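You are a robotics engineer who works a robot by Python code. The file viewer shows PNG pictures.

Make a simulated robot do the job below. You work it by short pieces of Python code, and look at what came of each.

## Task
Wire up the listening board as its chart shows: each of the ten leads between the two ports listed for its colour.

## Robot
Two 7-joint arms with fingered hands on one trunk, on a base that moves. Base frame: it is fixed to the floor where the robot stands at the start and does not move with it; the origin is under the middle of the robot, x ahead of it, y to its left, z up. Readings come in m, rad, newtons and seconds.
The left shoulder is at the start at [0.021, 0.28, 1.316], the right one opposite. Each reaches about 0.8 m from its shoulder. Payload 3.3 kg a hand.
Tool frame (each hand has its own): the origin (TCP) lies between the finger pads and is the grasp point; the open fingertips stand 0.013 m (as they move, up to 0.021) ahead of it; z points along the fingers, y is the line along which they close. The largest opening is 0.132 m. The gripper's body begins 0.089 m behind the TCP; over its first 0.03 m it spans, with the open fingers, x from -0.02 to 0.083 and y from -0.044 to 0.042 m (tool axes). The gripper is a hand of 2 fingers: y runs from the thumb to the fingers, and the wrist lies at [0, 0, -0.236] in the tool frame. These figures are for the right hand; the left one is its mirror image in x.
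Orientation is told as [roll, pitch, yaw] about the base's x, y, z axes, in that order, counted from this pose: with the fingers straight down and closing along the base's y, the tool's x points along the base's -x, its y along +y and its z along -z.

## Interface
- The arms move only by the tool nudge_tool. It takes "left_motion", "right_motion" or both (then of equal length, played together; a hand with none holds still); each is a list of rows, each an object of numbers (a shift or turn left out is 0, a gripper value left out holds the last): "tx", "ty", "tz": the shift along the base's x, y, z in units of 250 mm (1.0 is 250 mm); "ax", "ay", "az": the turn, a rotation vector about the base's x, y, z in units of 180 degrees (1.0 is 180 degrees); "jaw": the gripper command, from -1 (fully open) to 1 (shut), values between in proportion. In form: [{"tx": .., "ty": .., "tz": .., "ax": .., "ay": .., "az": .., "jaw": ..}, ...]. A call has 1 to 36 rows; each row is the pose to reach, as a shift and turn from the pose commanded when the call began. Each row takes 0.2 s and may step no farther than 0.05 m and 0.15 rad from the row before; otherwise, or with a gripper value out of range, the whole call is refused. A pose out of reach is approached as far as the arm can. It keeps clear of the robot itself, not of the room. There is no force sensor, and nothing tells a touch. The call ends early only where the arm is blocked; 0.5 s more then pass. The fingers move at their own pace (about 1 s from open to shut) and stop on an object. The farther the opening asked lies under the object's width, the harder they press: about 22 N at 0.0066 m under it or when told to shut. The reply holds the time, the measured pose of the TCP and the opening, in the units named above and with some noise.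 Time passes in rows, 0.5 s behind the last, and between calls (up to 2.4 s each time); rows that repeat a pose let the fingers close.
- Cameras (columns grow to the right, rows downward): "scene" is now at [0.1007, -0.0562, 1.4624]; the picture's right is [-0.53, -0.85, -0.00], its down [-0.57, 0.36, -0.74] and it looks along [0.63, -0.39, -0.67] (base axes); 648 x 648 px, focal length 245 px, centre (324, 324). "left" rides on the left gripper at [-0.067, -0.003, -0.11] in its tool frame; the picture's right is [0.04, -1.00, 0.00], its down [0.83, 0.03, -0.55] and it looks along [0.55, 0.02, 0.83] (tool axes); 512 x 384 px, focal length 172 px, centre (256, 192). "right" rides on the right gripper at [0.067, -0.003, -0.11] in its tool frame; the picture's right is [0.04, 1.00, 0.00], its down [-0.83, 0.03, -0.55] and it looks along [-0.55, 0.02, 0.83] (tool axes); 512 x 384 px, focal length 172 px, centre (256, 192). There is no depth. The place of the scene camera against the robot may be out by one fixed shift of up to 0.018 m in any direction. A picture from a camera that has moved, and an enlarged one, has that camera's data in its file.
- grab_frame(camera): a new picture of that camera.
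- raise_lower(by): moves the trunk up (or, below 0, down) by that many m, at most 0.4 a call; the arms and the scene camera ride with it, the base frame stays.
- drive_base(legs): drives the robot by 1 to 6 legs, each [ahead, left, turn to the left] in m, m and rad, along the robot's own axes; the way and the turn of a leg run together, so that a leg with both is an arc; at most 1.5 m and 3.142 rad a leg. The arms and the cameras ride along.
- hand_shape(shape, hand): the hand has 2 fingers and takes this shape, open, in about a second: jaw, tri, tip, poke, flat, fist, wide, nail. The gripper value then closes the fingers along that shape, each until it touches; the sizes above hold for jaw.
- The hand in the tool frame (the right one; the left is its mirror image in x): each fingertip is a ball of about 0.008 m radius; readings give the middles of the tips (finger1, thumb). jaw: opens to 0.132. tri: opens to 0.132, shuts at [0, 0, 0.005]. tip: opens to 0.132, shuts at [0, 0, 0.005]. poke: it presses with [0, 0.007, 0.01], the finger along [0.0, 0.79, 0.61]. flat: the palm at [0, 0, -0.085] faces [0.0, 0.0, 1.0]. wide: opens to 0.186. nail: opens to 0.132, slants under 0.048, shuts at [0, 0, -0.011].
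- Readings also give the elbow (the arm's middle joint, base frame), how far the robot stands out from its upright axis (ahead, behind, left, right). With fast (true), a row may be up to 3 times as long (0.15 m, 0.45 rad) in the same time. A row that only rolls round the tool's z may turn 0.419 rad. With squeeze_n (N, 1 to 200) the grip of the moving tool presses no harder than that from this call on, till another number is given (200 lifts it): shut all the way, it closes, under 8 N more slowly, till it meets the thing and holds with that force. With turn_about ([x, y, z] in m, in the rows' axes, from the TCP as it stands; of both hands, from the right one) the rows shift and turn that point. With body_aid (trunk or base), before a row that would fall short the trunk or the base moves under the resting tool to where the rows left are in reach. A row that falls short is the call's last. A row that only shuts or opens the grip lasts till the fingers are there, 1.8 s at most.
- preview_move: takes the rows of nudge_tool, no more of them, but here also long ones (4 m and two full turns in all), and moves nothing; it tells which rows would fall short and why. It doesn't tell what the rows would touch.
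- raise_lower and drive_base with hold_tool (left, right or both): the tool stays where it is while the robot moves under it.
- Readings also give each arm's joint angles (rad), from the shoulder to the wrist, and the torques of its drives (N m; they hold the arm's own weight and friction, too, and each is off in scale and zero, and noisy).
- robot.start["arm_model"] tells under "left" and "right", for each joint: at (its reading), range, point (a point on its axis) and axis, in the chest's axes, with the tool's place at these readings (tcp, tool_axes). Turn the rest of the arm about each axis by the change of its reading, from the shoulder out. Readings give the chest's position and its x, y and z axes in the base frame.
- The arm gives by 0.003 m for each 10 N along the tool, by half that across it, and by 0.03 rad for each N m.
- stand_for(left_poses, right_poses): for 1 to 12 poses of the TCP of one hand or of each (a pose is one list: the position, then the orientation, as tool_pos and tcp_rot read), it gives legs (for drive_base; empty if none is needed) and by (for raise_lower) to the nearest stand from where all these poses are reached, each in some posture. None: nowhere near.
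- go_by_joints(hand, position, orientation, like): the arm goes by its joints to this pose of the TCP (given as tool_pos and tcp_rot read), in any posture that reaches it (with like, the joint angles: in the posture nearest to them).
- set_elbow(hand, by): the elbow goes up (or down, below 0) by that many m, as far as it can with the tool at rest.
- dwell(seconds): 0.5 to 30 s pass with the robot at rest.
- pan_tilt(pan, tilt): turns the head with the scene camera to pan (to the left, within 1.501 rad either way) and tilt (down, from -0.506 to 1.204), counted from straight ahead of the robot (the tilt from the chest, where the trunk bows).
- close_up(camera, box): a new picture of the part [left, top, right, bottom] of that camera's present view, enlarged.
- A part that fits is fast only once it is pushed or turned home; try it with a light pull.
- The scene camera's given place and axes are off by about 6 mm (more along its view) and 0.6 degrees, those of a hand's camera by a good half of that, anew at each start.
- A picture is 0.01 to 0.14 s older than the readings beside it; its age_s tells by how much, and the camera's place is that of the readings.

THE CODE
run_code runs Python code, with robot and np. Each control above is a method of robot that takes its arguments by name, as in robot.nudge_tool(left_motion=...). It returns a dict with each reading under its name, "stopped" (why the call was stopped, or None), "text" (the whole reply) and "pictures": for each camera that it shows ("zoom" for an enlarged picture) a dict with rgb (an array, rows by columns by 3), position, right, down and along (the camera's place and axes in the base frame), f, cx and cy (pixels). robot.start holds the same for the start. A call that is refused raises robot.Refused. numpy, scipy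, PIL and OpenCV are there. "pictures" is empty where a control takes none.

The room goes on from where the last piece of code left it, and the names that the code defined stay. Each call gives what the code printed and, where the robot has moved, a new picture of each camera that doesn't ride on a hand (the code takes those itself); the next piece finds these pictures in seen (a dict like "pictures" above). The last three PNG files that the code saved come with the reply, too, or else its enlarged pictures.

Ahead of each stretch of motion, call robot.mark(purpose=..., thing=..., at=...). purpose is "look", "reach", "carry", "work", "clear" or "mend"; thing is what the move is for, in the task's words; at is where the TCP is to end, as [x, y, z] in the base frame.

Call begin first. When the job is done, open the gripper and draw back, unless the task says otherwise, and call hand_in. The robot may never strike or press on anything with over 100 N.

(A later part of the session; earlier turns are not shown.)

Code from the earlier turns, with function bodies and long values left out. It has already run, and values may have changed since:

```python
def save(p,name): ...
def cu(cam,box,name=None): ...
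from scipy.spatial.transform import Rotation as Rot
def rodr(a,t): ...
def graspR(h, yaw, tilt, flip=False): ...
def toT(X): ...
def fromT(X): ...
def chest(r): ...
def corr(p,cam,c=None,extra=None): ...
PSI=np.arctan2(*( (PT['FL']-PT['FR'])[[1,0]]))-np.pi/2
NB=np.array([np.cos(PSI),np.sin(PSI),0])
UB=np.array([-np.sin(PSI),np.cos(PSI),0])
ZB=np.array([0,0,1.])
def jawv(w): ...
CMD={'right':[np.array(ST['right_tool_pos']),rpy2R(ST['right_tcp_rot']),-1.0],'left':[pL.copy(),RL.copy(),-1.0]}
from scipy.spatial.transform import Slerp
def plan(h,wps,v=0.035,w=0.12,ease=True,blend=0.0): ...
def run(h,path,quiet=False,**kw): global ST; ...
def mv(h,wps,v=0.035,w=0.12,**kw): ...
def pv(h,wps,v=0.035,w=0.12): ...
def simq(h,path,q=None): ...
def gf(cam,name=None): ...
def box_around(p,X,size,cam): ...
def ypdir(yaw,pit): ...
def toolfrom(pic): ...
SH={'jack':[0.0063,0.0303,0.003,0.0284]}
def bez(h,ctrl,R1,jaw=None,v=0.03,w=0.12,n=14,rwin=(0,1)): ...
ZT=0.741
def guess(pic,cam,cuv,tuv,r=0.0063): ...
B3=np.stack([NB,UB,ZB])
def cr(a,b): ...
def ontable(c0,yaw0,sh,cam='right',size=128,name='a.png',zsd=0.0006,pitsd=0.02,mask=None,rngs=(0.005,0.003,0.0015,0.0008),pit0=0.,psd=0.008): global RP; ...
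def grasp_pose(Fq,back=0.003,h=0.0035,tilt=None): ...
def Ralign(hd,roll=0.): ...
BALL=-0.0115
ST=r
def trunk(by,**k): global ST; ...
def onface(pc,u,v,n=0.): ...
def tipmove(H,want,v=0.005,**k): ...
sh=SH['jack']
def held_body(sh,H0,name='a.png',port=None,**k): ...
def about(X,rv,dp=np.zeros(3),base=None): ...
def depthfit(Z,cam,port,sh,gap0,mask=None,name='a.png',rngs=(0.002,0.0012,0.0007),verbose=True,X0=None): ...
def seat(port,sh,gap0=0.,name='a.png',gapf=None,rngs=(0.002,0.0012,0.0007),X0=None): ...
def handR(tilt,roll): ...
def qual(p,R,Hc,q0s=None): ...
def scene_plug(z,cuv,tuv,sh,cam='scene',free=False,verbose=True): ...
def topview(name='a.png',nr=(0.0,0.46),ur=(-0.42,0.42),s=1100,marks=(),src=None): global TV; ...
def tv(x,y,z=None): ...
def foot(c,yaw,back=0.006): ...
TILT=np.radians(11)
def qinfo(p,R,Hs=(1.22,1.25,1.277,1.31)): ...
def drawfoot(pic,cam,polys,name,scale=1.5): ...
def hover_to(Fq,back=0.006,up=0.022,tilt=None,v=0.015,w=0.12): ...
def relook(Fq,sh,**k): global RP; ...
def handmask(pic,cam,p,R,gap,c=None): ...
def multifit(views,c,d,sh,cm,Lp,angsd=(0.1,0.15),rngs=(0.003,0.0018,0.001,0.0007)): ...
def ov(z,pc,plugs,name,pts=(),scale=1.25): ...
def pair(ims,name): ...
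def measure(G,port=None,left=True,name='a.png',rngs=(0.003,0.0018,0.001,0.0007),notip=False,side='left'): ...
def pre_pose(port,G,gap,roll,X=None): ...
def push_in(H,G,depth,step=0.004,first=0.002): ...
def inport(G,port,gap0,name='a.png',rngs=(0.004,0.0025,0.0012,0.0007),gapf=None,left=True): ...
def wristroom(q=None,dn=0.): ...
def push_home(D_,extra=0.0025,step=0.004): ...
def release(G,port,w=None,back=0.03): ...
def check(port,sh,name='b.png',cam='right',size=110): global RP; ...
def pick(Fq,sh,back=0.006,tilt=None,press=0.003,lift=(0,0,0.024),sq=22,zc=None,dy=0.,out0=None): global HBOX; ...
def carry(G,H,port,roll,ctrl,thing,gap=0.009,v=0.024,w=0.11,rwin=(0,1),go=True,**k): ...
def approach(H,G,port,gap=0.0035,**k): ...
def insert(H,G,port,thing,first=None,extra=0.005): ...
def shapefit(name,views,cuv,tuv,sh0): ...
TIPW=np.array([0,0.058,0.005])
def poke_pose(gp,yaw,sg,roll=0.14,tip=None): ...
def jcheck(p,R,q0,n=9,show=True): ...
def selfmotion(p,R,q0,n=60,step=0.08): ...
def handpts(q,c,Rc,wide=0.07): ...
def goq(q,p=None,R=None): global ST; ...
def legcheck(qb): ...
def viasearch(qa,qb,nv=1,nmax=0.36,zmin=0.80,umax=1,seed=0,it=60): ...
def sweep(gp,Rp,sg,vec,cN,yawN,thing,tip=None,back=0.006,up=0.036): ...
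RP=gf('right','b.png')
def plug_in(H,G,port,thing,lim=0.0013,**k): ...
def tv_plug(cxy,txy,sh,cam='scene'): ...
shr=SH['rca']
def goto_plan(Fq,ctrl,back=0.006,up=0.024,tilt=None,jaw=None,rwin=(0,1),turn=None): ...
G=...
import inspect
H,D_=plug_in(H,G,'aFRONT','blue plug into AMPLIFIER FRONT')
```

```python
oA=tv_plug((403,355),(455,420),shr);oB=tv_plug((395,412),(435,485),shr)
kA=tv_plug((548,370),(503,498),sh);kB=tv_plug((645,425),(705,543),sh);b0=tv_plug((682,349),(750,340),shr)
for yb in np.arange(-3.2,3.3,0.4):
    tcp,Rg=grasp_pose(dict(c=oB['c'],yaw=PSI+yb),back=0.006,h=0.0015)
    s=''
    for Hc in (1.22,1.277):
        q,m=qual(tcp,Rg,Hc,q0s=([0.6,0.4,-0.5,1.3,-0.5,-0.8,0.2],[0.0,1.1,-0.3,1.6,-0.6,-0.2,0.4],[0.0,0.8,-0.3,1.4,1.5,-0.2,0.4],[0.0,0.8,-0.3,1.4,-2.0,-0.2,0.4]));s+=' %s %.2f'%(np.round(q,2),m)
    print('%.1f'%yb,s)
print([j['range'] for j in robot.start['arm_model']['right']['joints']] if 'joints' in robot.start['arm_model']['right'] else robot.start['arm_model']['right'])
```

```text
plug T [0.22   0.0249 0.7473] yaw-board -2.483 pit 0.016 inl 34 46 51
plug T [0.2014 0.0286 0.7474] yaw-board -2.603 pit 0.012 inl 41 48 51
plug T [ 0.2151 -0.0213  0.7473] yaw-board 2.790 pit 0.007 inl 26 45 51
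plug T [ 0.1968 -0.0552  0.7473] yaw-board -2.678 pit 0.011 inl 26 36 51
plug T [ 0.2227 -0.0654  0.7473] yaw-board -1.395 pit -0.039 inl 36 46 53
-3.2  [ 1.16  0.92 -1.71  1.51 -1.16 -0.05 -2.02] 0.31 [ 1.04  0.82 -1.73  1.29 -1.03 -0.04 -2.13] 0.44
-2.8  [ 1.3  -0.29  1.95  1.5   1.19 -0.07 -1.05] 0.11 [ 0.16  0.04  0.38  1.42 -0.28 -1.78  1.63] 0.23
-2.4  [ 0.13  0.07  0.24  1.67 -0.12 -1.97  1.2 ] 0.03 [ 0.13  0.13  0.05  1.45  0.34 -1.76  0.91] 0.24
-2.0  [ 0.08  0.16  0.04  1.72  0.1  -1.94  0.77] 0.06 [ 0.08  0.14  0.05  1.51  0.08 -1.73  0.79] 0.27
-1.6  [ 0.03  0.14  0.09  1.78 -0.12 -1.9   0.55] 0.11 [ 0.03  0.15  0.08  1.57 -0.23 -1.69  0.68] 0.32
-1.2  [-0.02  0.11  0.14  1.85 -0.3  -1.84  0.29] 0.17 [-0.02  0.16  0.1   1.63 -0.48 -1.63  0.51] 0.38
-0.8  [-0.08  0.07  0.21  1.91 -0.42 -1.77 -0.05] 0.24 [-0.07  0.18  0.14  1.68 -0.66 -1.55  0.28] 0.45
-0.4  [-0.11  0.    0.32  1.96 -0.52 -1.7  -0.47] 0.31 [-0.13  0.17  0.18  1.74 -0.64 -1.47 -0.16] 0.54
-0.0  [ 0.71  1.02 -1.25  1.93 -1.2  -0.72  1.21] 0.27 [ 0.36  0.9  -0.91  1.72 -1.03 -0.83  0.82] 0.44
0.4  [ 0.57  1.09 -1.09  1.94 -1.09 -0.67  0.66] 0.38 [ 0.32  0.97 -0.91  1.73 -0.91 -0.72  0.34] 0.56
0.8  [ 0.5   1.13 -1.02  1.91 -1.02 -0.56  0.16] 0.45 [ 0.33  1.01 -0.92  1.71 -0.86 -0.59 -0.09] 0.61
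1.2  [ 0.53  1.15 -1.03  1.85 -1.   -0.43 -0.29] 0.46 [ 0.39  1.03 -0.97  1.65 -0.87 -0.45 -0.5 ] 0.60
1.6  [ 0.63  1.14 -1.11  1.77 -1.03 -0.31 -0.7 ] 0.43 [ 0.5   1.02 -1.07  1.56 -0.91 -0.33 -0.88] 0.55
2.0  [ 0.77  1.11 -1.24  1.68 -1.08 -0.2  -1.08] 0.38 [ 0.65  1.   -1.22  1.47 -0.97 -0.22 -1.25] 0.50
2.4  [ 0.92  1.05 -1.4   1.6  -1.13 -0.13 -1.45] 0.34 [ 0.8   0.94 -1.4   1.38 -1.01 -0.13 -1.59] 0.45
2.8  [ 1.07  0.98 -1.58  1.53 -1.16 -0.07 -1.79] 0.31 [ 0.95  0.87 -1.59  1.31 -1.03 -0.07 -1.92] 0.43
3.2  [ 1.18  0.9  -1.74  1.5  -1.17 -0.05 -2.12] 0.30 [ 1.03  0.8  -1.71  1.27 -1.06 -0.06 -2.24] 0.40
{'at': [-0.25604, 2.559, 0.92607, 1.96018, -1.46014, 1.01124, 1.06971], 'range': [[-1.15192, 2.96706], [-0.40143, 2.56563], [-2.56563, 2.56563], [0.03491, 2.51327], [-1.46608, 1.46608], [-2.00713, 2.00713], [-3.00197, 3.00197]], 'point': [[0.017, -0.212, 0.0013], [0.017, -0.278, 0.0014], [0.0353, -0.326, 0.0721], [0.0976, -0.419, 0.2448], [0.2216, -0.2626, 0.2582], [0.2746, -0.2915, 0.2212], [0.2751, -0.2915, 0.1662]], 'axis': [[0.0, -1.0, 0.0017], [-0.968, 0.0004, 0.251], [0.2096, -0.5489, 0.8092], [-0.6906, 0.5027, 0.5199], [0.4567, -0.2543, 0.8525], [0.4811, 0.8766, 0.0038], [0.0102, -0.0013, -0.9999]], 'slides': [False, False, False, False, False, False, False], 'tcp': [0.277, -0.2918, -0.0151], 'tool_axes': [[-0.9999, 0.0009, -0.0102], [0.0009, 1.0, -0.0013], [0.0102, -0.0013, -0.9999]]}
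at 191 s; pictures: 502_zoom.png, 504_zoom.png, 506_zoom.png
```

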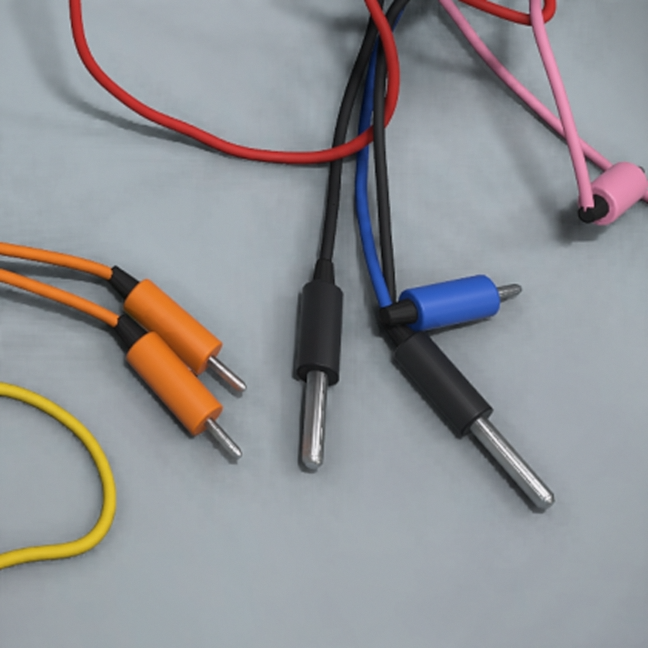

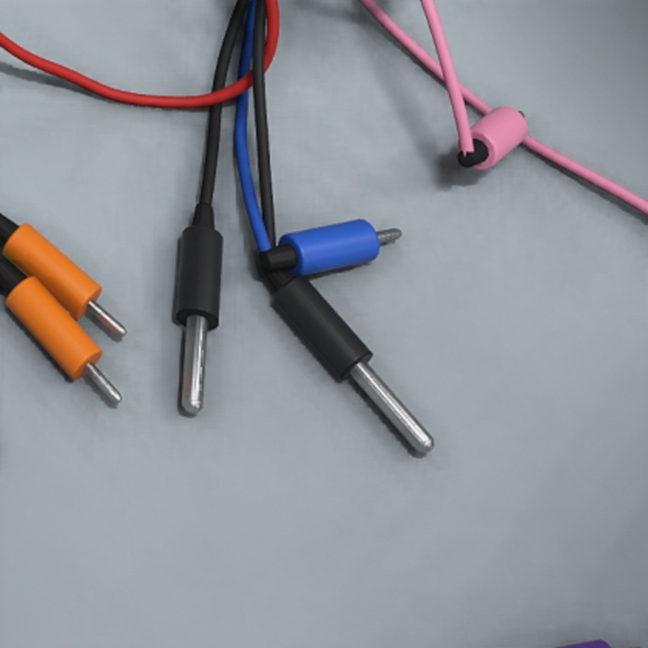

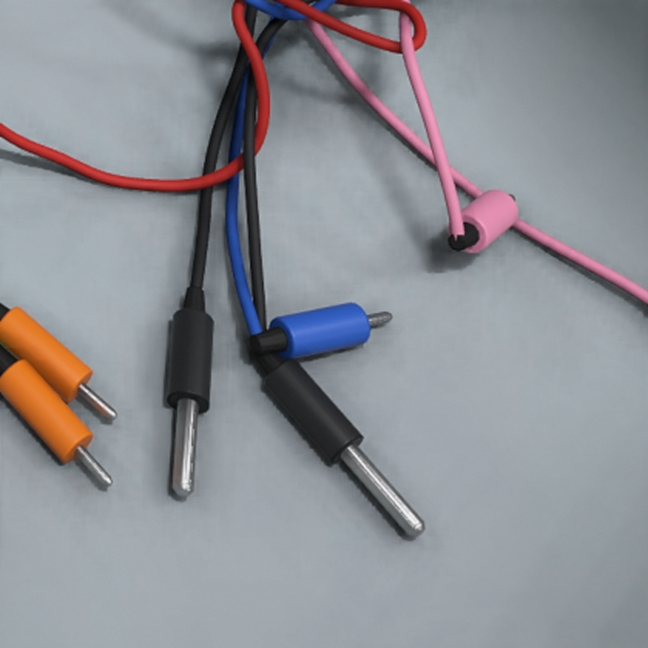

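```python
def yawof(R):
    y=R[:,1];d=-cr(ZB,y) if False else cr(y,ZB)
    return np.arctan2(d[1],d[0])
print('yaw test',yawof(graspR('right',1.0,TILT)),yawof(CMD['right'][1])-PSI)
def bezY(h,ctrl,R1,dyaw,jaw=None,n=24,rwin=(0,1)):
    """as bez, but turns about the vertical by dyaw (any size) on the way"""
    from math import comb
    P=np.array([CMD[h][0]]+[np.array(c,float) for c in ctrl]);N=len(P)-1
    sl=Slerp([0,1],Rot.from_matrix([CMD[h][1],rodr(ZB,-dyaw)@R1]));out=[]
    for s in np.linspace(0,1,n+1)[1:]:
        p=sum(comb(N,i)*s**i*(1-s)**(N-i)*P[i] for i in range(N+1));t=np.clip((s-rwin[0])/(rwin[1]-rwin[0]),0,1)
        out.append((p,rodr(ZB,dyaw*t)@sl(t).as_matrix(),jaw))
    return out
def showq(wps,v=0.035,w=0.135,every=3):
    path=plan('right',wps,v,w);S=simq('right',path);c,Rc=chest(ST)
    Hh=np.array([handpts(q,c,Rc)[0] for q,e in S])
    for i in list(range(0,len(S),every))+[len(S)-1]:print(i,np.round(toT(path[i][0]),3),np.round(S[i][0],2),'%.4f'%S[i][1],'max n %.3f min z %.3f'%(Hh[i,:,0].max(),Hh[i,:,2].min()))
tcp,Rg=grasp_pose(oB,back=-0.024,h=0.0015);hov=tcp-Rg[:,2]*0.024;p0=CMD['right'][0]
dy_=(oB['yaw']-PSI)%(2*np.pi)
wps=bezY('right',[p0-NB*0.10+ZB*0.0,hov+ZB*0.07,hov],Rg,dy_,jaw=jawv(0.011))
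showq(wps);print(pv('right',wps,v=0.035,w=0.14))
```

```text
yaw test 1.0 0.007679051917864499
0 [ 0.343 -0.014  0.868] [ 0.43  1.17 -0.51  1.28 -1.08  0.13  0.31] 0.0000 max n 0.362 min z 0.832
3 [ 0.313 -0.013  0.866] [ 0.76  1.17 -0.91  1.17 -1.2   0.27 -0.04] 0.0000 max n 0.349 min z 0.834
6 [ 0.285 -0.01   0.862] [ 1.02  1.12 -1.25  1.14 -1.27  0.33 -0.35] 0.0000 max n 0.333 min z 0.833
9 [ 0.26  -0.005  0.855] [ 1.18  1.07 -1.51  1.2  -1.29  0.33 -0.61] 0.0000 max n 0.322 min z 0.830
12 [ 0.238 -0.001  0.846] [ 1.26  1.02 -1.67  1.31 -1.27  0.28 -0.84] 0.0000 max n 0.305 min z 0.825
15 [0.219 0.004 0.835] [ 1.29  0.98 -1.76  1.42 -1.25  0.18 -1.08] 0.0000 max n 0.284 min z 0.818
18 [0.204 0.009 0.821] [ 1.29  0.94 -1.81  1.52 -1.22  0.08 -1.35] 0.0000 max n 0.291 min z 0.808
21 [0.193 0.013 0.804] [ 1.27  0.91 -1.84  1.58 -1.19 -0.02 -1.65] 0.0000 max n 0.291 min z 0.795
24 [0.186 0.016 0.786] [ 1.23  0.88 -1.87  1.59 -1.15 -0.09 -2.01] 0.0000 max n 0.284 min z 0.781
27 [0.183 0.018 0.765] [ 1.19  0.84 -1.9   1.55 -1.09 -0.13 -2.4 ] 0.0000 max n 0.271 min z 0.764
28 [0.183 0.018 0.761] [ 1.18  0.83 -1.91  1.54 -1.08 -0.13 -2.47] 0.0000 max n 0.269 min z 0.761
right hand would fall short: row 24, 25, 26, 27, 28 (row 24: joint 5, 7 at its end (1 is at the shoulder); short by 0.001 m and 1.257 rad; another posture of the arm reaches the last pose; with body_aid the robot looks for a place from which the rows are in reach)
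right fingertips at the last pose, as now bent (base frame): [[0.496, -0.405, 0.772], [0.491, -0.368, 0.772]]
at 191 s; pictures: scene
```

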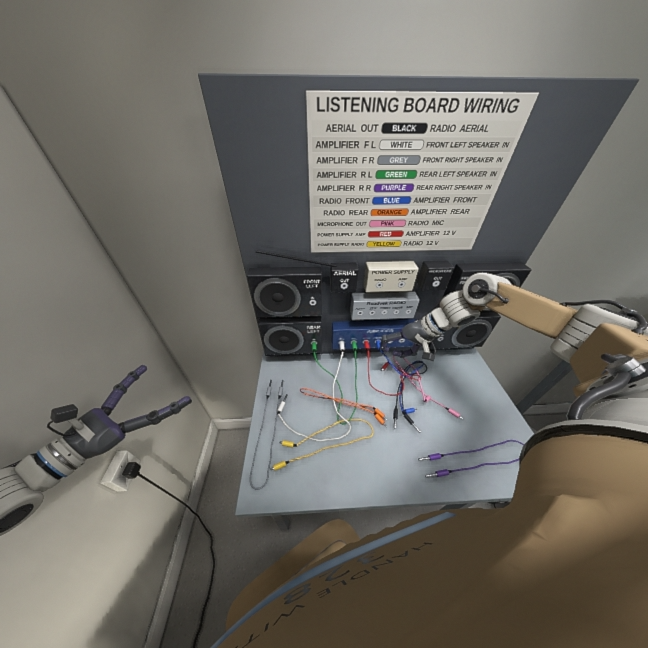

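```python
def torows(h,path):
    p0,R0,_=CMD[h];rows=[];prev=np.zeros(3)
    for p,R,j in path:
        t=(p-p0)/0.25;a=Rot.from_matrix(R@R0.T).as_rotvec();n=np.linalg.norm(a)
        if n>1e-6:
            b=a-a/n*2*np.pi
            if np.linalg.norm(b-prev)<np.linalg.norm(a-prev):a=b
        prev=a;a=a/np.pi
        rows.append(dict(tx=float(t[0]),ty=float(t[1]),tz=float(t[2]),ax=float(a[0]),ay=float(a[1]),az=float(a[2]),jaw=float(j)))
    return rows
print(pv('right',wps,v=0.035,w=0.14))
print(torows('right',plan('right',wps,0.035,0.14))[-1])
```

```text
every row is in reach
right fingertips at the last pose, as now bent (base frame): [[0.496, -0.405, 0.772], [0.491, -0.368, 0.772]]
{'tx': -0.5635498720814354, 'ty': 0.3722053980683193, 'tz': -0.4259731793554713, 'ax': -0.035398875313288766, 'ay': -0.32412065244694394, 'az': 1.1149464995713299, 'jaw': 0.8333333333333334}
at 191 s; pictures: scene
```

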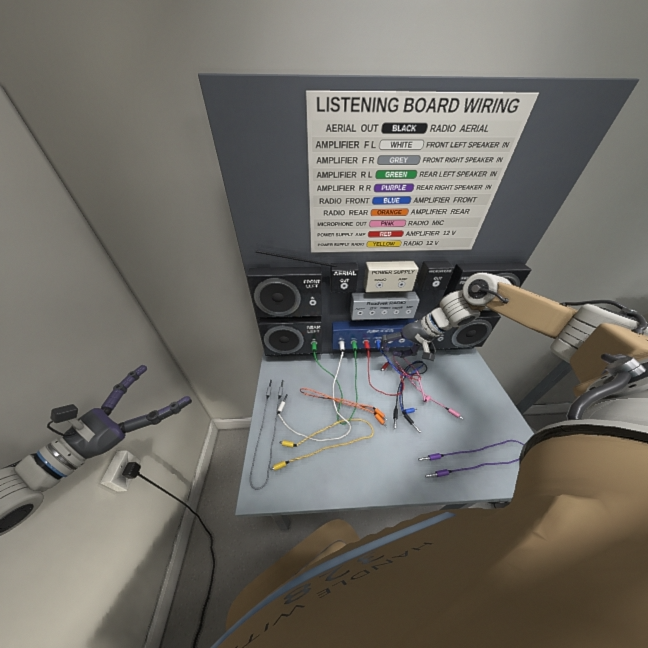

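```python
robot.mark(purpose='reach',thing='orange plug (by its pin, to draw it clear of the other)',at=tcp.tolist())
r=mv('right',wps,v=0.035,w=0.14)
oB=relook(oB,shr)
save(RP,'b.png')
```

```text
t 196.7 n 28 T [0.1828 0.0179 0.7618] err mm [0.1 0.2 0.7] rot [ 0.005  0.002 -0.002] gap 0.01 q [ 1.24  0.82 -2.01  1.56 -1.02 -0.1  -2.44]
plug T [0.2027 0.0281 0.749 ] yaw-board -2.587 pit -0.009 inl 47 51 53
at 197 s; pictures: scene, a.png, b.png
```

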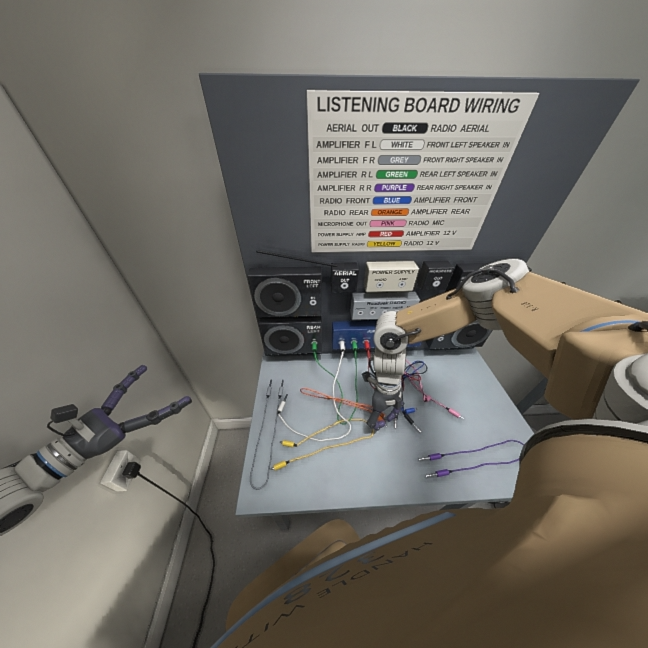

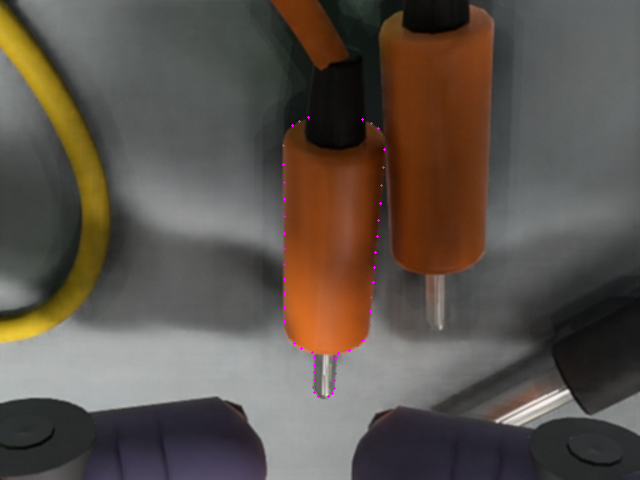

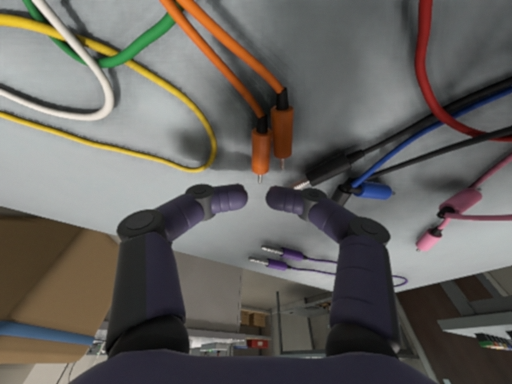

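```python
def pindrag(F,sh,xg,cN,dyaw,thing,roll=0.,lift=0.007,ctrl=None,sq=10,h=0.0018):
    """pinch the pin xg ahead of the body's centre, take the plug to centre cN turning it by dyaw, set it down, open"""
    Fq=dict(F);c=F['c'].copy();c[2]=ZT+sh[0]+0.0005;Fq['c']=c;d=ypdir(F['yaw'],0)
    Rg=rodr(d,roll)@graspR('right',F['yaw'],TILT);g=c+d*xg+ZB*h;err=toolfrom(RP)[0]-CMD['right'][0];pd=g-Rg[:,2]*BALL-err;j=CMD['right'][2]
    path=plan('right',[(pd-Rg[:,2]*0.008,Rg,j,0.010),(pd,Rg,j,0.0045)])+[(pd,Rg,1.0),(pd,Rg,1.0)]
    r=run('right',path,squeeze_n=sq);save(cu('right',[184,140,328,248]),'c.png')
    if r['right_finger_gap']<0.0005 and False:return None
    RN=graspR('right',F['yaw']+dyaw,TILT) if roll==0 else rodr(ZB,dyaw)@Rg;gN=np.array([cN[0],cN[1],c[2]])+ypdir(F['yaw']+dyaw,0)*xg+ZB*(h+0.0005);pN=gN-RN[:,2]*BALL-err
    return pd,Rg,pN,RN
cN=fromT((0.128,0.018,ZT));dyw=-0.65
pd,Rg,pN,RN=pindrag(oB,shr,0.0235,cN,dyw,'orange plug',roll=0.06)
```

```text
t 199.0 n 7 T [0.1821 0.0131 0.738 ] err mm [-0.1 -0.4  0. ] rot [ 0.     0.    -0.001] gap 0.0 q [ 1.19  0.75 -2.04  1.5  -1.01 -0.16 -2.43]
at 199 s; pictures: scene, c.png
```

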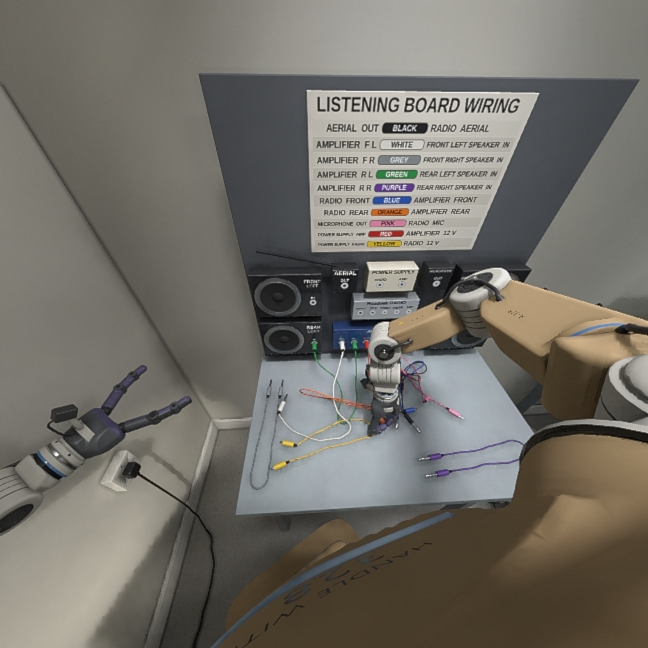

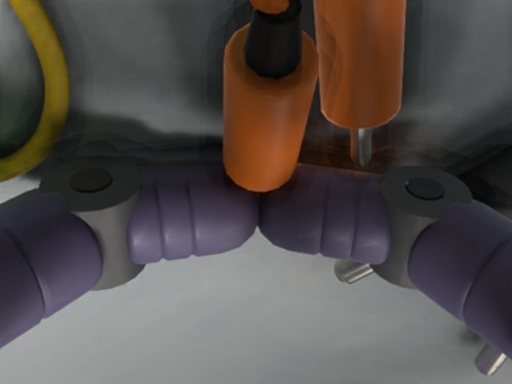

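```python
c0=oB['c']
Zl=cu('left',box_around(corr(gf('left'),'left'),c0+ypdir(oB['yaw'],0)*0.02,64,'left'));save(Zl,'a.png')
Zs=cu('scene',box_around(corr(gf('scene'),'scene'),c0+ypdir(oB['yaw'],0)*0.02,70,'scene'));save(Zs,'b.png')
print(ST['text'])
```

```text
clock: 199.0
left_tool_pos: [0.6854, 0.086, 0.9899]
left_tcp_rot: [-0.047, -1.512, -0.945]
left_finger_gap: 0.132
left_shape: jaw
left_fingertips: [[-0.0002, 0.0739, 0.0049], [0.0, -0.0749, 0.0048]]
left_joint angles: [0.492, 0.304, -0.257, 1.21, -0.963, 0.229, 1.836]
left_joint torques: [11.09, 2.21, 2.46, 5.6, 0.49, 0.7, -0.11]
left_elbow: [0.3124, 0.3326, 1.0408]
right_tool_pos: [0.4887, -0.3909, 0.738]
right_tcp_rot: [0.061, -0.192, -2.999]
right_finger_gap: 0.0
right_shape: nail
right_fingertips: [[0.0008, 0.0066, -0.0123], [0.0003, -0.0079, -0.0118]]
right_joint angles: [1.192, 0.754, -2.035, 1.497, -1.009, -0.155, -2.428]
right_joint torques: [9.8, 2.85, 3.41, 0.87, -0.11, -0.07, 0.05]
right_elbow: [0.4533, -0.4798, 1.1779]
right joints allow a turn about the tool's z of: [5.76, -0.698]
trunk travel left (down, up): [-0.557, 0.203]
robot x, y, heading: [0.1736, -0.0439, 0.109]
stands out: [0.601, 0.312, 0.422, 0.536]
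chest position: [0.1822, -0.0444, 1.2751]
chest axes: [[0.9943, 0.1056, -0.0132], [-0.1056, 0.9944, 0.0006], [0.0132, 0.0008, 0.9999]]
head pan, tilt: [-0.559, 0.735]
at 199 s; pictures: a.png, b.png
```

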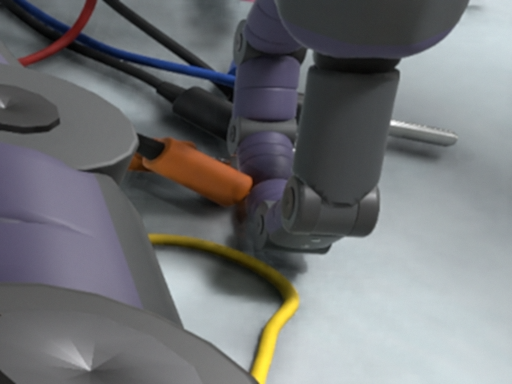

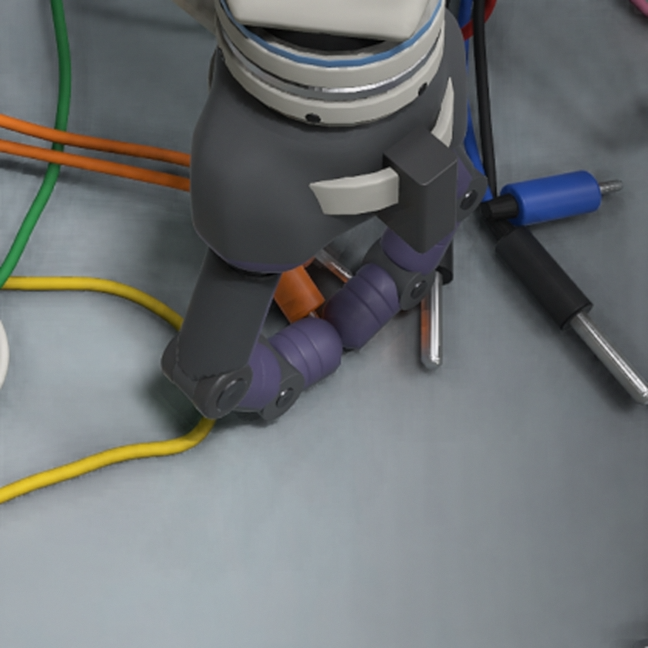

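```python
pN2=pN.copy();pN2[2]=pd[2]
robot.mark(purpose='work',thing='orange plug: draw it clear of the other',at=pN2.tolist())
d=ypdir(oB['yaw'],0)
wps=bez('right',[pd+d*0.02-NB*0.01,pN2],RN,jaw=1.0)
r=mv('right',wps,v=0.009,w=0.075)
RP=gf('right');save(RP,'b.png');save(cu('right',[184,120,328,228]),'c.png')
```

```text
t 202.1 n 11 T [0.1034 0.0203 0.7373] err mm [ 0.6  0.9 -0.7] rot [0. 0. 0.] gap 0.0004 q [ 1.03  0.9  -1.9   1.77 -0.96 -0.29 -1.74]
at 202 s; pictures: scene, b.png, c.png
```

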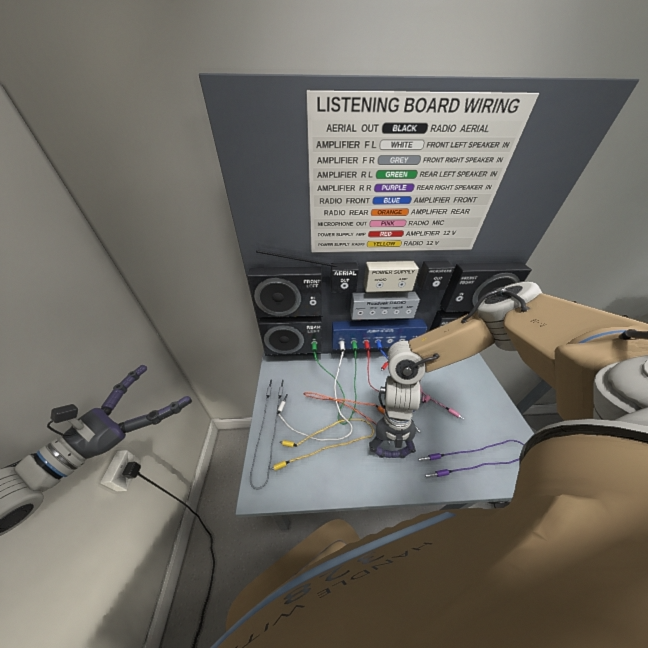

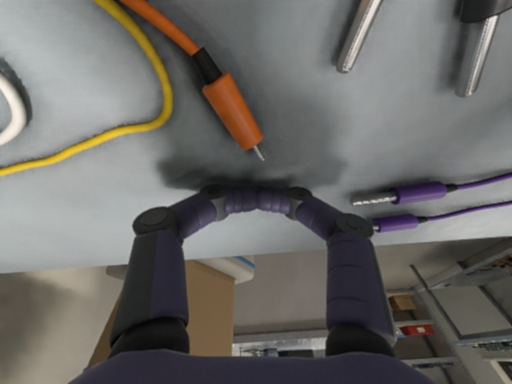

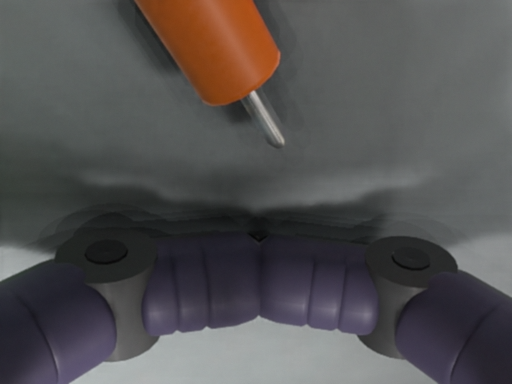

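```python
g=guess(RP,'right',(232,110),(262,160));print(g)
oB=ontable(g[0],g[1],shr,size=150,name='a.png')
drawfoot(RP,'right',[foot(oB['c'],oB['yaw'])],'b.png',2)
```

```text
(array([ 0.474 , -0.3683,  0.7473]), np.float64(-3.123684517669364))
plug T [0.158  0.0271 0.7483] yaw-board -2.732 pit -0.022 inl 38 51 53
at 202 s; pictures: a.png, b.png
```

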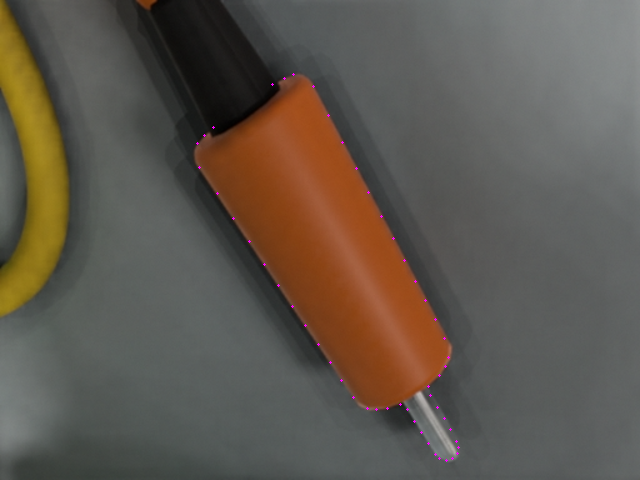

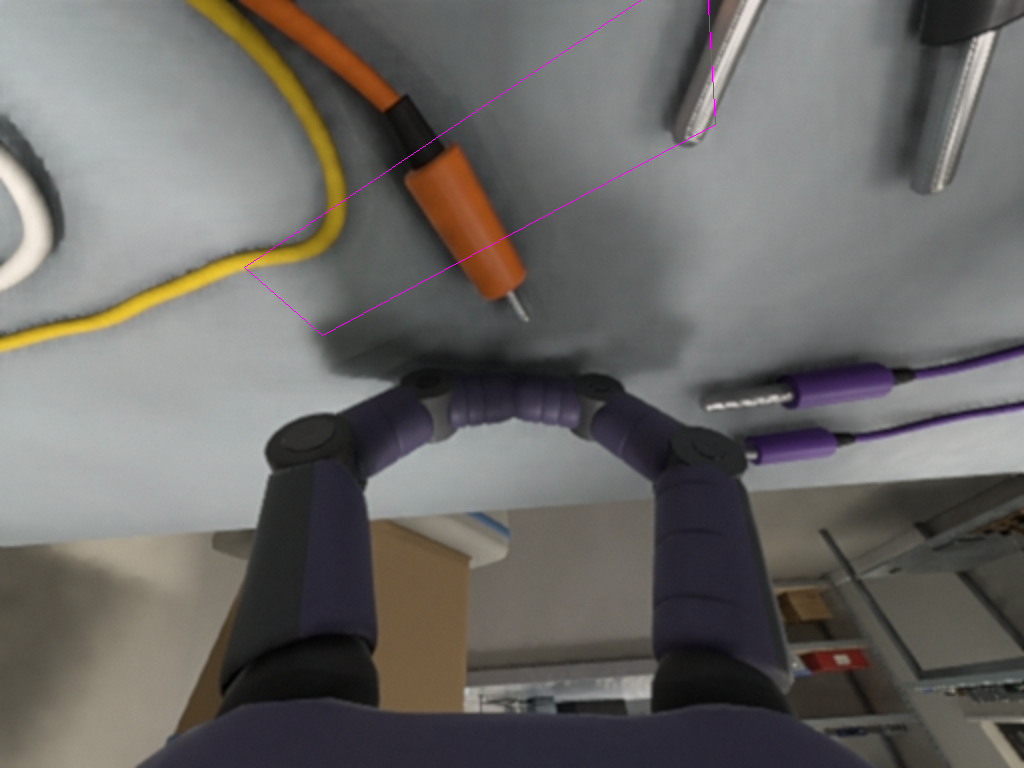

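```python
wps,tcp,Rg=goto_plan(oB,[lambda p,q:p+ZB*0.03,lambda p,q:q+ZB*0.005],up=0.022)
robot.mark(purpose='reach',thing='orange plug',at=tcp.tolist())
r=mv('right',wps,v=0.016,w=0.1)
oB=relook(oB,shr);drawfoot(RP,'right',[foot(oB['c'],oB['yaw'])],'b.png',2)
```

```text
t 203.9 n 7 T [0.1653 0.0291 0.7616] err mm [-0.6 -1.   1.5] rot [0.004 0.001 0.002] gap 0.0193 q [ 1.19  0.83 -1.93  1.61 -1.05 -0.14 -2.29]
plug T [0.1597 0.0274 0.7485] yaw-board -2.722 pit 0.003 inl 46 52 53
at 204 s; pictures: scene, a.png, b.png
```

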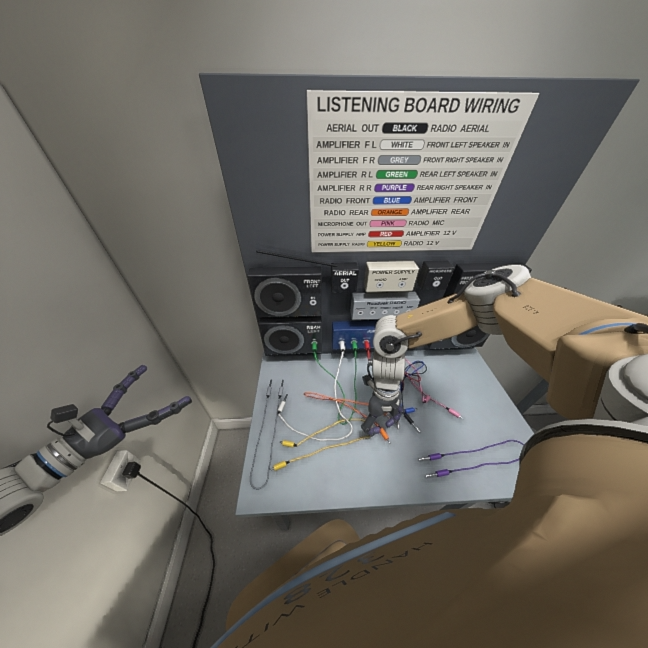

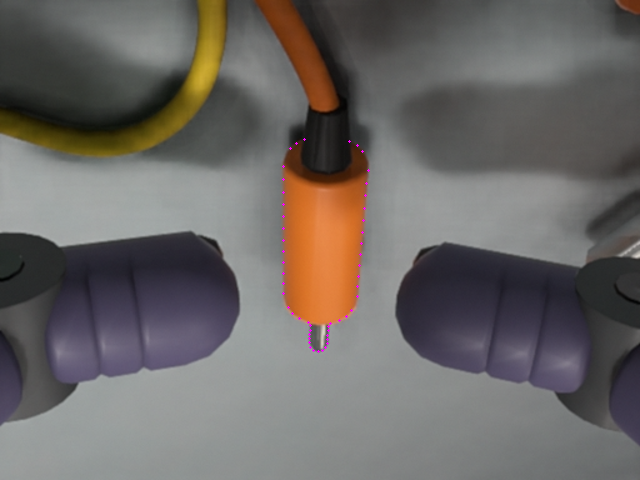

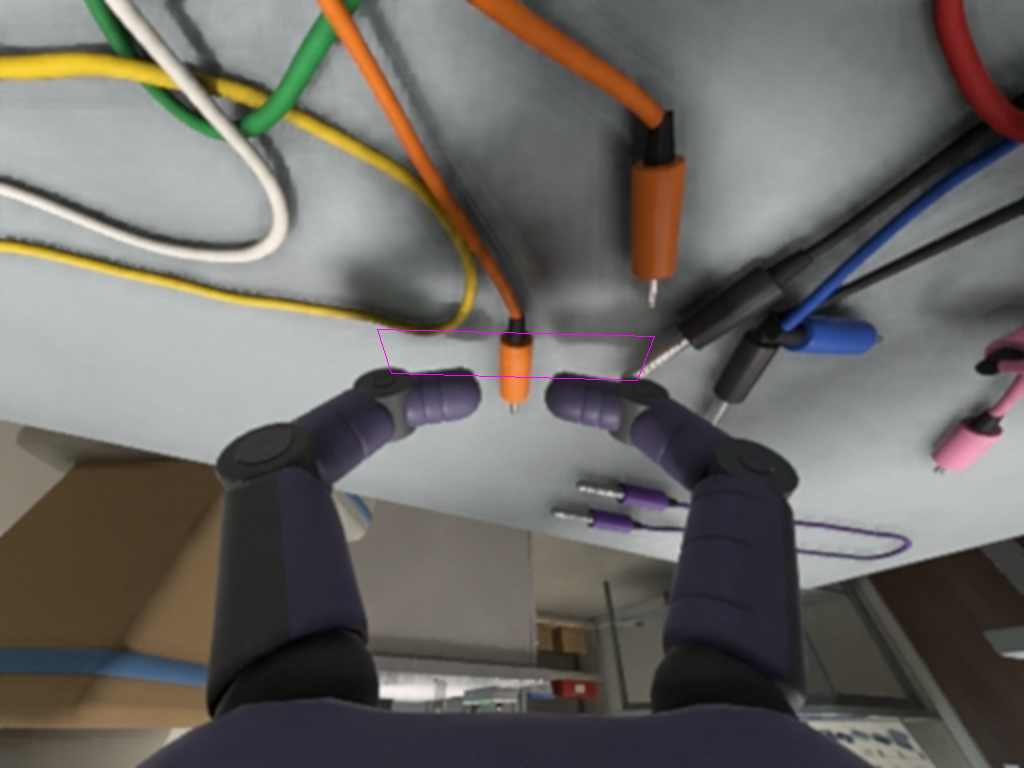

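```python
G=pick(oB,shr,back=0.0055)
H=measure(G,left=False,name='b.png')
```

```text
t 206.1 n 8 T [0.1618 0.0293 0.7342] err mm [-0.7  1.4  0.1] rot [ 0.005  0.    -0.001] gap 0.0119 q [ 1.13  0.79 -1.95  1.53 -0.99 -0.14 -2.34]
t 207.4 n 4 T [0.1609 0.0299 0.7582] err mm [-1.3  2.3  0.1] rot [ 0.003  0.002 -0.002] gap 0.0087 q [ 1.18  0.84 -1.93  1.62 -1.04 -0.15 -2.29]
out 1.4 along 5.8 y 0.2 tilt 10.7 yaw 2.1 inl ['26/36'] offs []
at 208 s; pictures: scene, c.png, b.png
```

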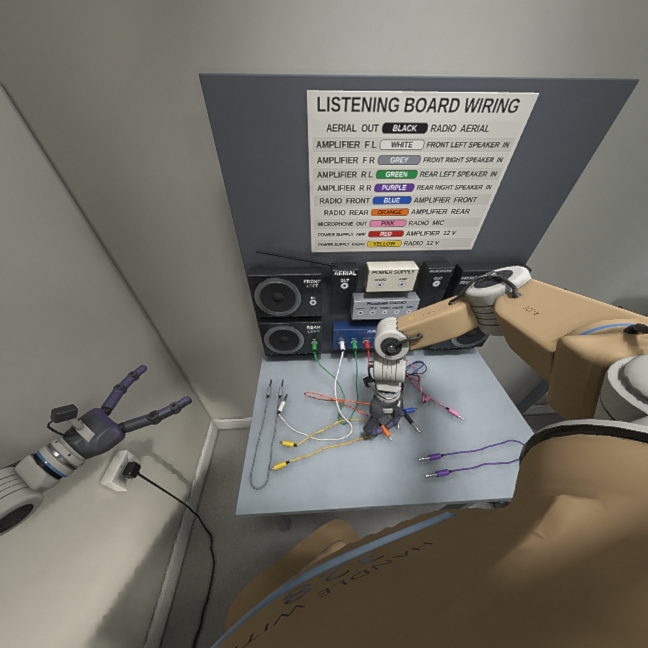

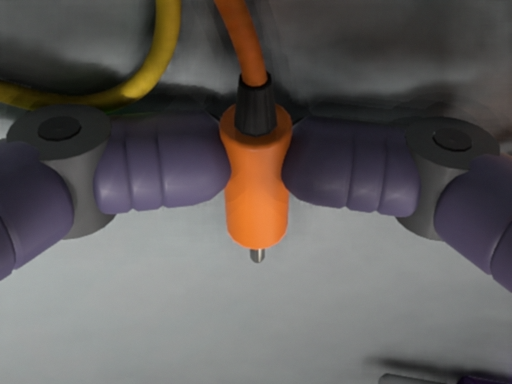

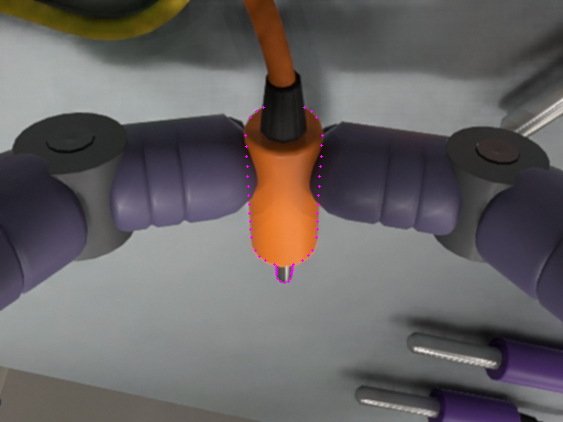

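```python
def carry(G,H,port,roll,ctrl,thing,gap=0.009,v=0.024,w=0.11,rwin=(0,1),go=True,dyaw=None,show=False,**k):
    pi,Ri=pre_pose(port,G,gap,roll);p0=CMD['right'][0];C=[f(p0,pi) for f in ctrl]+[pi]
    wps=bez('right',C,Ri,rwin=rwin) if dyaw is None else bezY('right',C,Ri,dyaw,rwin=rwin)
    home=pi+NB*(gap+G['sh'][3])
    if show:showq(wps,v,w)
    txt=pv('right',wps+[(home,Ri)],v=v,w=w).split('\n')[0];print(txt)
    if not go or 'every row' not in txt:return None
    robot.mark(purpose='carry',thing=thing,at=home.tolist())
    r=mv('right',wps,v=v,w=w);print('wrist room at home',wristroom(dn=gap+G['sh'][3]))
    G['along'],G['out']=H['along'],H['out'];G['sa'],G['so']=0.0008,0.0006
    return measure(G,port,**k)
ct=[lambda p,q:fromT((0.20,0.04,0.87)),lambda p,q:fromT((0.24,0.03,0.87)),lambda p,q:fromT((0.27,-0.04,0.85)),lambda p,q:q-NB*0.04-UB*0.015]
carry(G,H,'aREAR',0.55,ct,'orange plug to AMPLIFIER REAR',w=0.135,rwin=(0.06,0.85),dyaw=-3.56,go=False,show=True)
```

```text
0 [0.167 0.029 0.769] [ 1.19  0.85 -1.9   1.62 -1.08 -0.14 -2.3 ] 0.0000 max n 0.258 min z 0.769
3 [0.188 0.032 0.814] [ 1.28  0.9  -1.82  1.66 -1.22 -0.07 -1.98] 0.0000 max n 0.286 min z 0.811
6 [0.204 0.028 0.835] [ 1.32  0.92 -1.79  1.61 -1.27  0.01 -1.65] 0.0000 max n 0.302 min z 0.828
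9 [0.22  0.021 0.847] [ 1.36  0.94 -1.79  1.51 -1.29  0.11 -1.37] 0.0000 max n 0.307 min z 0.836
12 [0.237 0.011 0.853] [ 1.36  0.96 -1.78  1.38 -1.29  0.21 -1.13] 0.0000 max n 0.302 min z 0.837
15 [ 0.254 -0.001  0.854] [ 1.34  0.98 -1.76  1.23 -1.27  0.32 -0.91] 0.0000 max n 0.321 min z 0.834
18 [ 0.273 -0.013  0.852] [ 1.29  1.02 -1.72  1.1  -1.23  0.42 -0.68] 0.0000 max n 0.336 min z 0.828
21 [ 0.293 -0.024  0.848] [ 1.2   1.08 -1.63  1.03 -1.14  0.49 -0.4 ] 0.0000 max n 0.343 min z 0.820
24 [ 0.313 -0.033  0.843] [ 1.03  1.17 -1.46  1.07 -0.99  0.48 -0.04] 0.0000 max n 0.352 min z 0.812
27 [ 0.335 -0.038  0.839] [ 0.79  1.26 -1.24  1.21 -0.76  0.39  0.38] 0.0000 max n 0.357 min z 0.804
30 [ 0.378 -0.034  0.834] [ 0.81  1.16 -1.19  1.01 -0.77  0.39  0.44] 0.0000 max n 0.391 min z 0.798
30 [ 0.378 -0.034  0.834] [ 0.81  1.16 -1.19  1.01 -0.77  0.39  0.44] 0.0000 max n 0.391 min z 0.798
every row is in reach
at 208 s; pictures: scene
```

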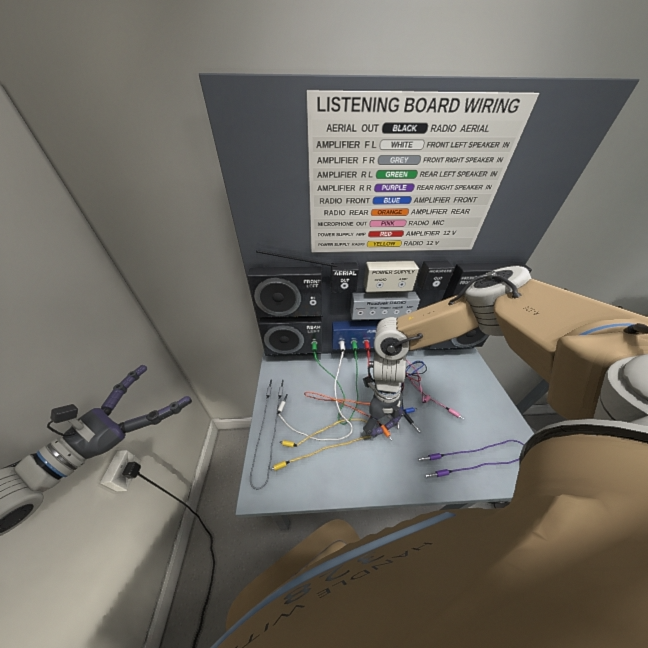

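```python
H=carry(G,H,'aREAR',0.55,ct,'orange plug to AMPLIFIER REAR',w=0.135,rwin=(0.06,0.85),dyaw=-3.56)
```

```text
every row is in reach
t 214.2 n 31 T [ 0.3768 -0.0348  0.8367] err mm [-1.   0.1  2.6] rot [0.003 0.002 0.005] gap 0.0076 q [ 0.8   1.17 -1.18  1.04 -0.77  0.38  0.45]
wrist room at home [10. 36.]
out 3.4 along 7.0 y 0.4 tilt 2.3 yaw 1.7 inl ['19/25', '36/42'] offs [ 0.3 -0.4]
   ring 38 [-0.9  1.2] ringL 41 [1.9 1.3] dir [-0.079  0.12 ] tip [-8.2 -1.5  3.5]
at 215 s; pictures: scene, a.png
```

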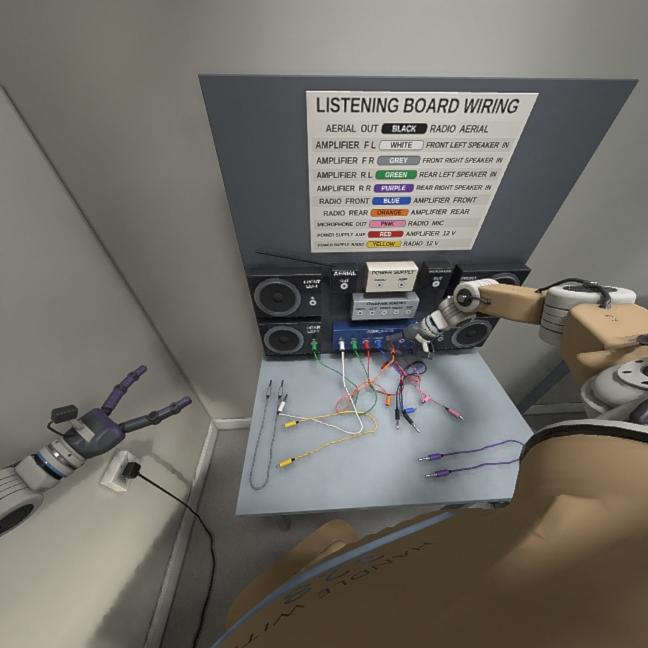

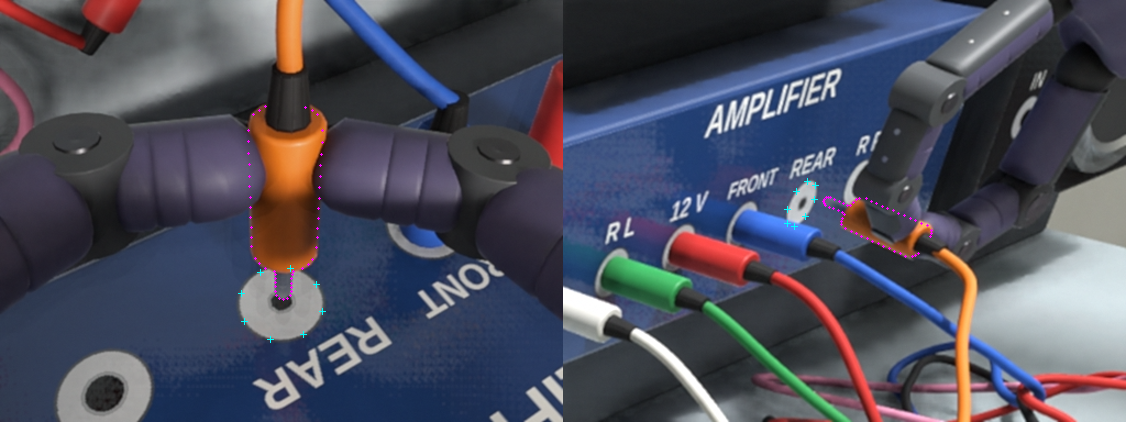

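```python
def tip_to(H,G,port,gap=0.003,**k):
    p0,R0_,_=CMD['right'];e=H['e'];mvv=B3.T@np.array([-gap-e[0],-e[1],-e[2]])
    r=mv('right',[(p0+mvv,R0_)],v=0.004,w=0.04);G['along'],G['out']=H['along'],H['out']
    return measure(G,port,**k)
robot.mark(purpose='work',thing='orange plug into AMPLIFIER REAR',at=(CMD['right'][0]+NB*0.021).tolist())
H=tip_to(H,G,'aREAR')
```

```text
t 215.6 n 2 T [ 0.383  -0.0324  0.8303] err mm [ 0.3  0.5 -0.3] rot [ 0.003  0.    -0.003] gap 0.0077 q [ 0.82  1.14 -1.2   0.99 -0.78  0.39  0.43]
out 4.0 along 7.5 y 0.4 tilt 1.9 yaw 1.6 inl ['20/28', '35/38'] offs [ 0.2 -0.6]
   ring 37 [-0. -1.] ringL 38 [1.8 1.4] dir [-0.091  0.125] tip [-2.2  0.6 -1.2]
at 216 s; pictures: scene, a.png
```

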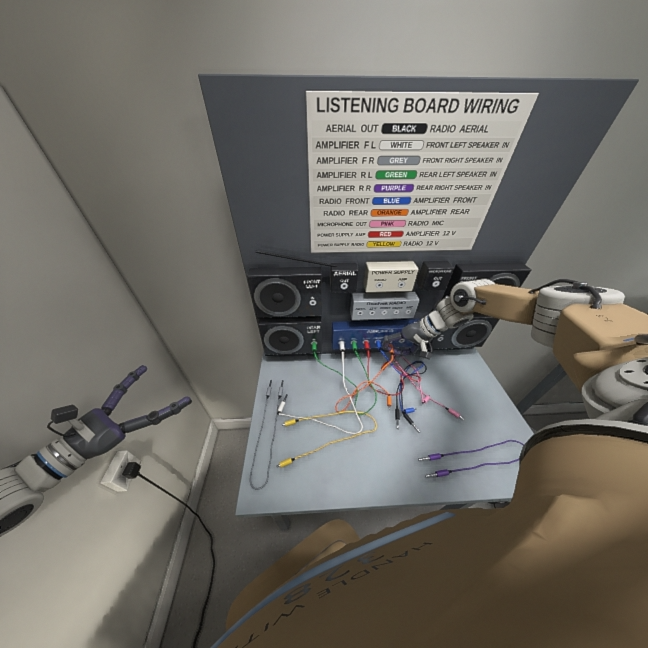

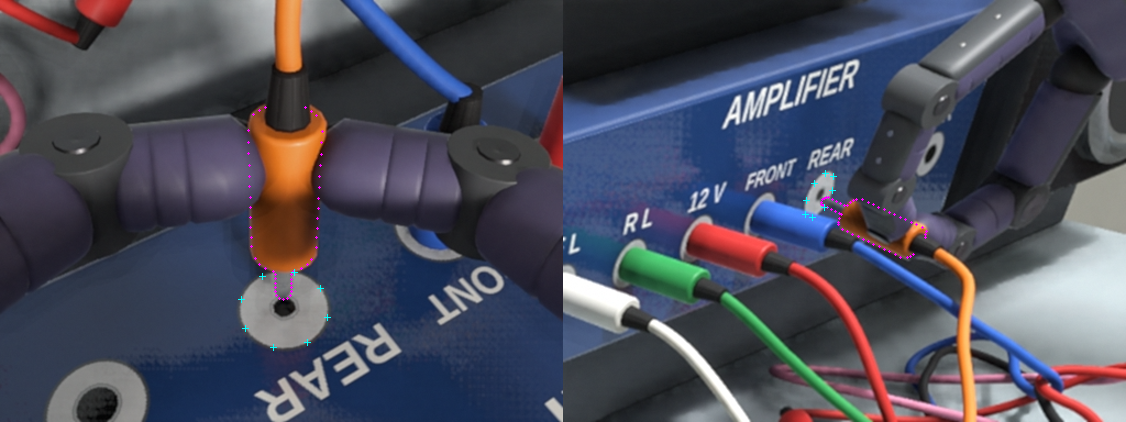

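```python
def pivot_in(H,G,port,d0=0.0028,d1=0.0058):
    sh=G['sh'];p0,R0_,_=CMD['right'];e=H['e'];dl=(B3@H['d'])[1:]*(sh[1]/2+sh[3]+H['along']);V=lambda n,l:p0+B3.T@np.array([n-e[0],l[0]-e[1],l[1]-e[2]])
    path=[V(min(-0.001,e[0]+0.002),dl*0),V(d0,dl*0),V(d0+(d1-d0)*0.3,dl*0.5),V(d1*0.85,dl),V(d1,dl)]
    r=run('right',[(p,R0_,1.0) for p in path]);print('torques',r['right_joint torques']);G['along'],G['out']=H['along'],H['out']
    G['hd']=R0_.T@NB;G['hc']=np.array([0,0.0004,BALL])+G['hd']*H['along']+np.array([G['hd'][2],0,-G['hd'][0]])*H['out']
    return measure(G,port,notip=True)
print(ST['right_joint torques'])
H2=pivot_in(H,G,'aREAR')
```

```text
[8.79, 8.43, 4.15, -0.28, 0.58, 0.23, 0.02]
t 219.6 n 5 T [ 0.3897 -0.0363  0.8351] err mm [-0.9  1.  -1.2] rot [ 0.004  0.004 -0.   ] gap 0.0066 q [ 0.87  1.12 -1.22  0.92 -0.82  0.42  0.4 ]
torques [10.14, 9.58, 5.06, -1.87, 1.51, -0.47, 0.11]
out 4.6 along 6.4 y 0.8 tilt 6.3 yaw 2.2 inl ['19/20', '25/29'] offs [ 0.1 -0.3]
   ring 32 [-0.6  0.1] ringL 34 [1.9 1.5] dir [-0.038  0.062] tip [ 3.8 -0.4  0.6]
at 220 s; pictures: scene, a.png
```

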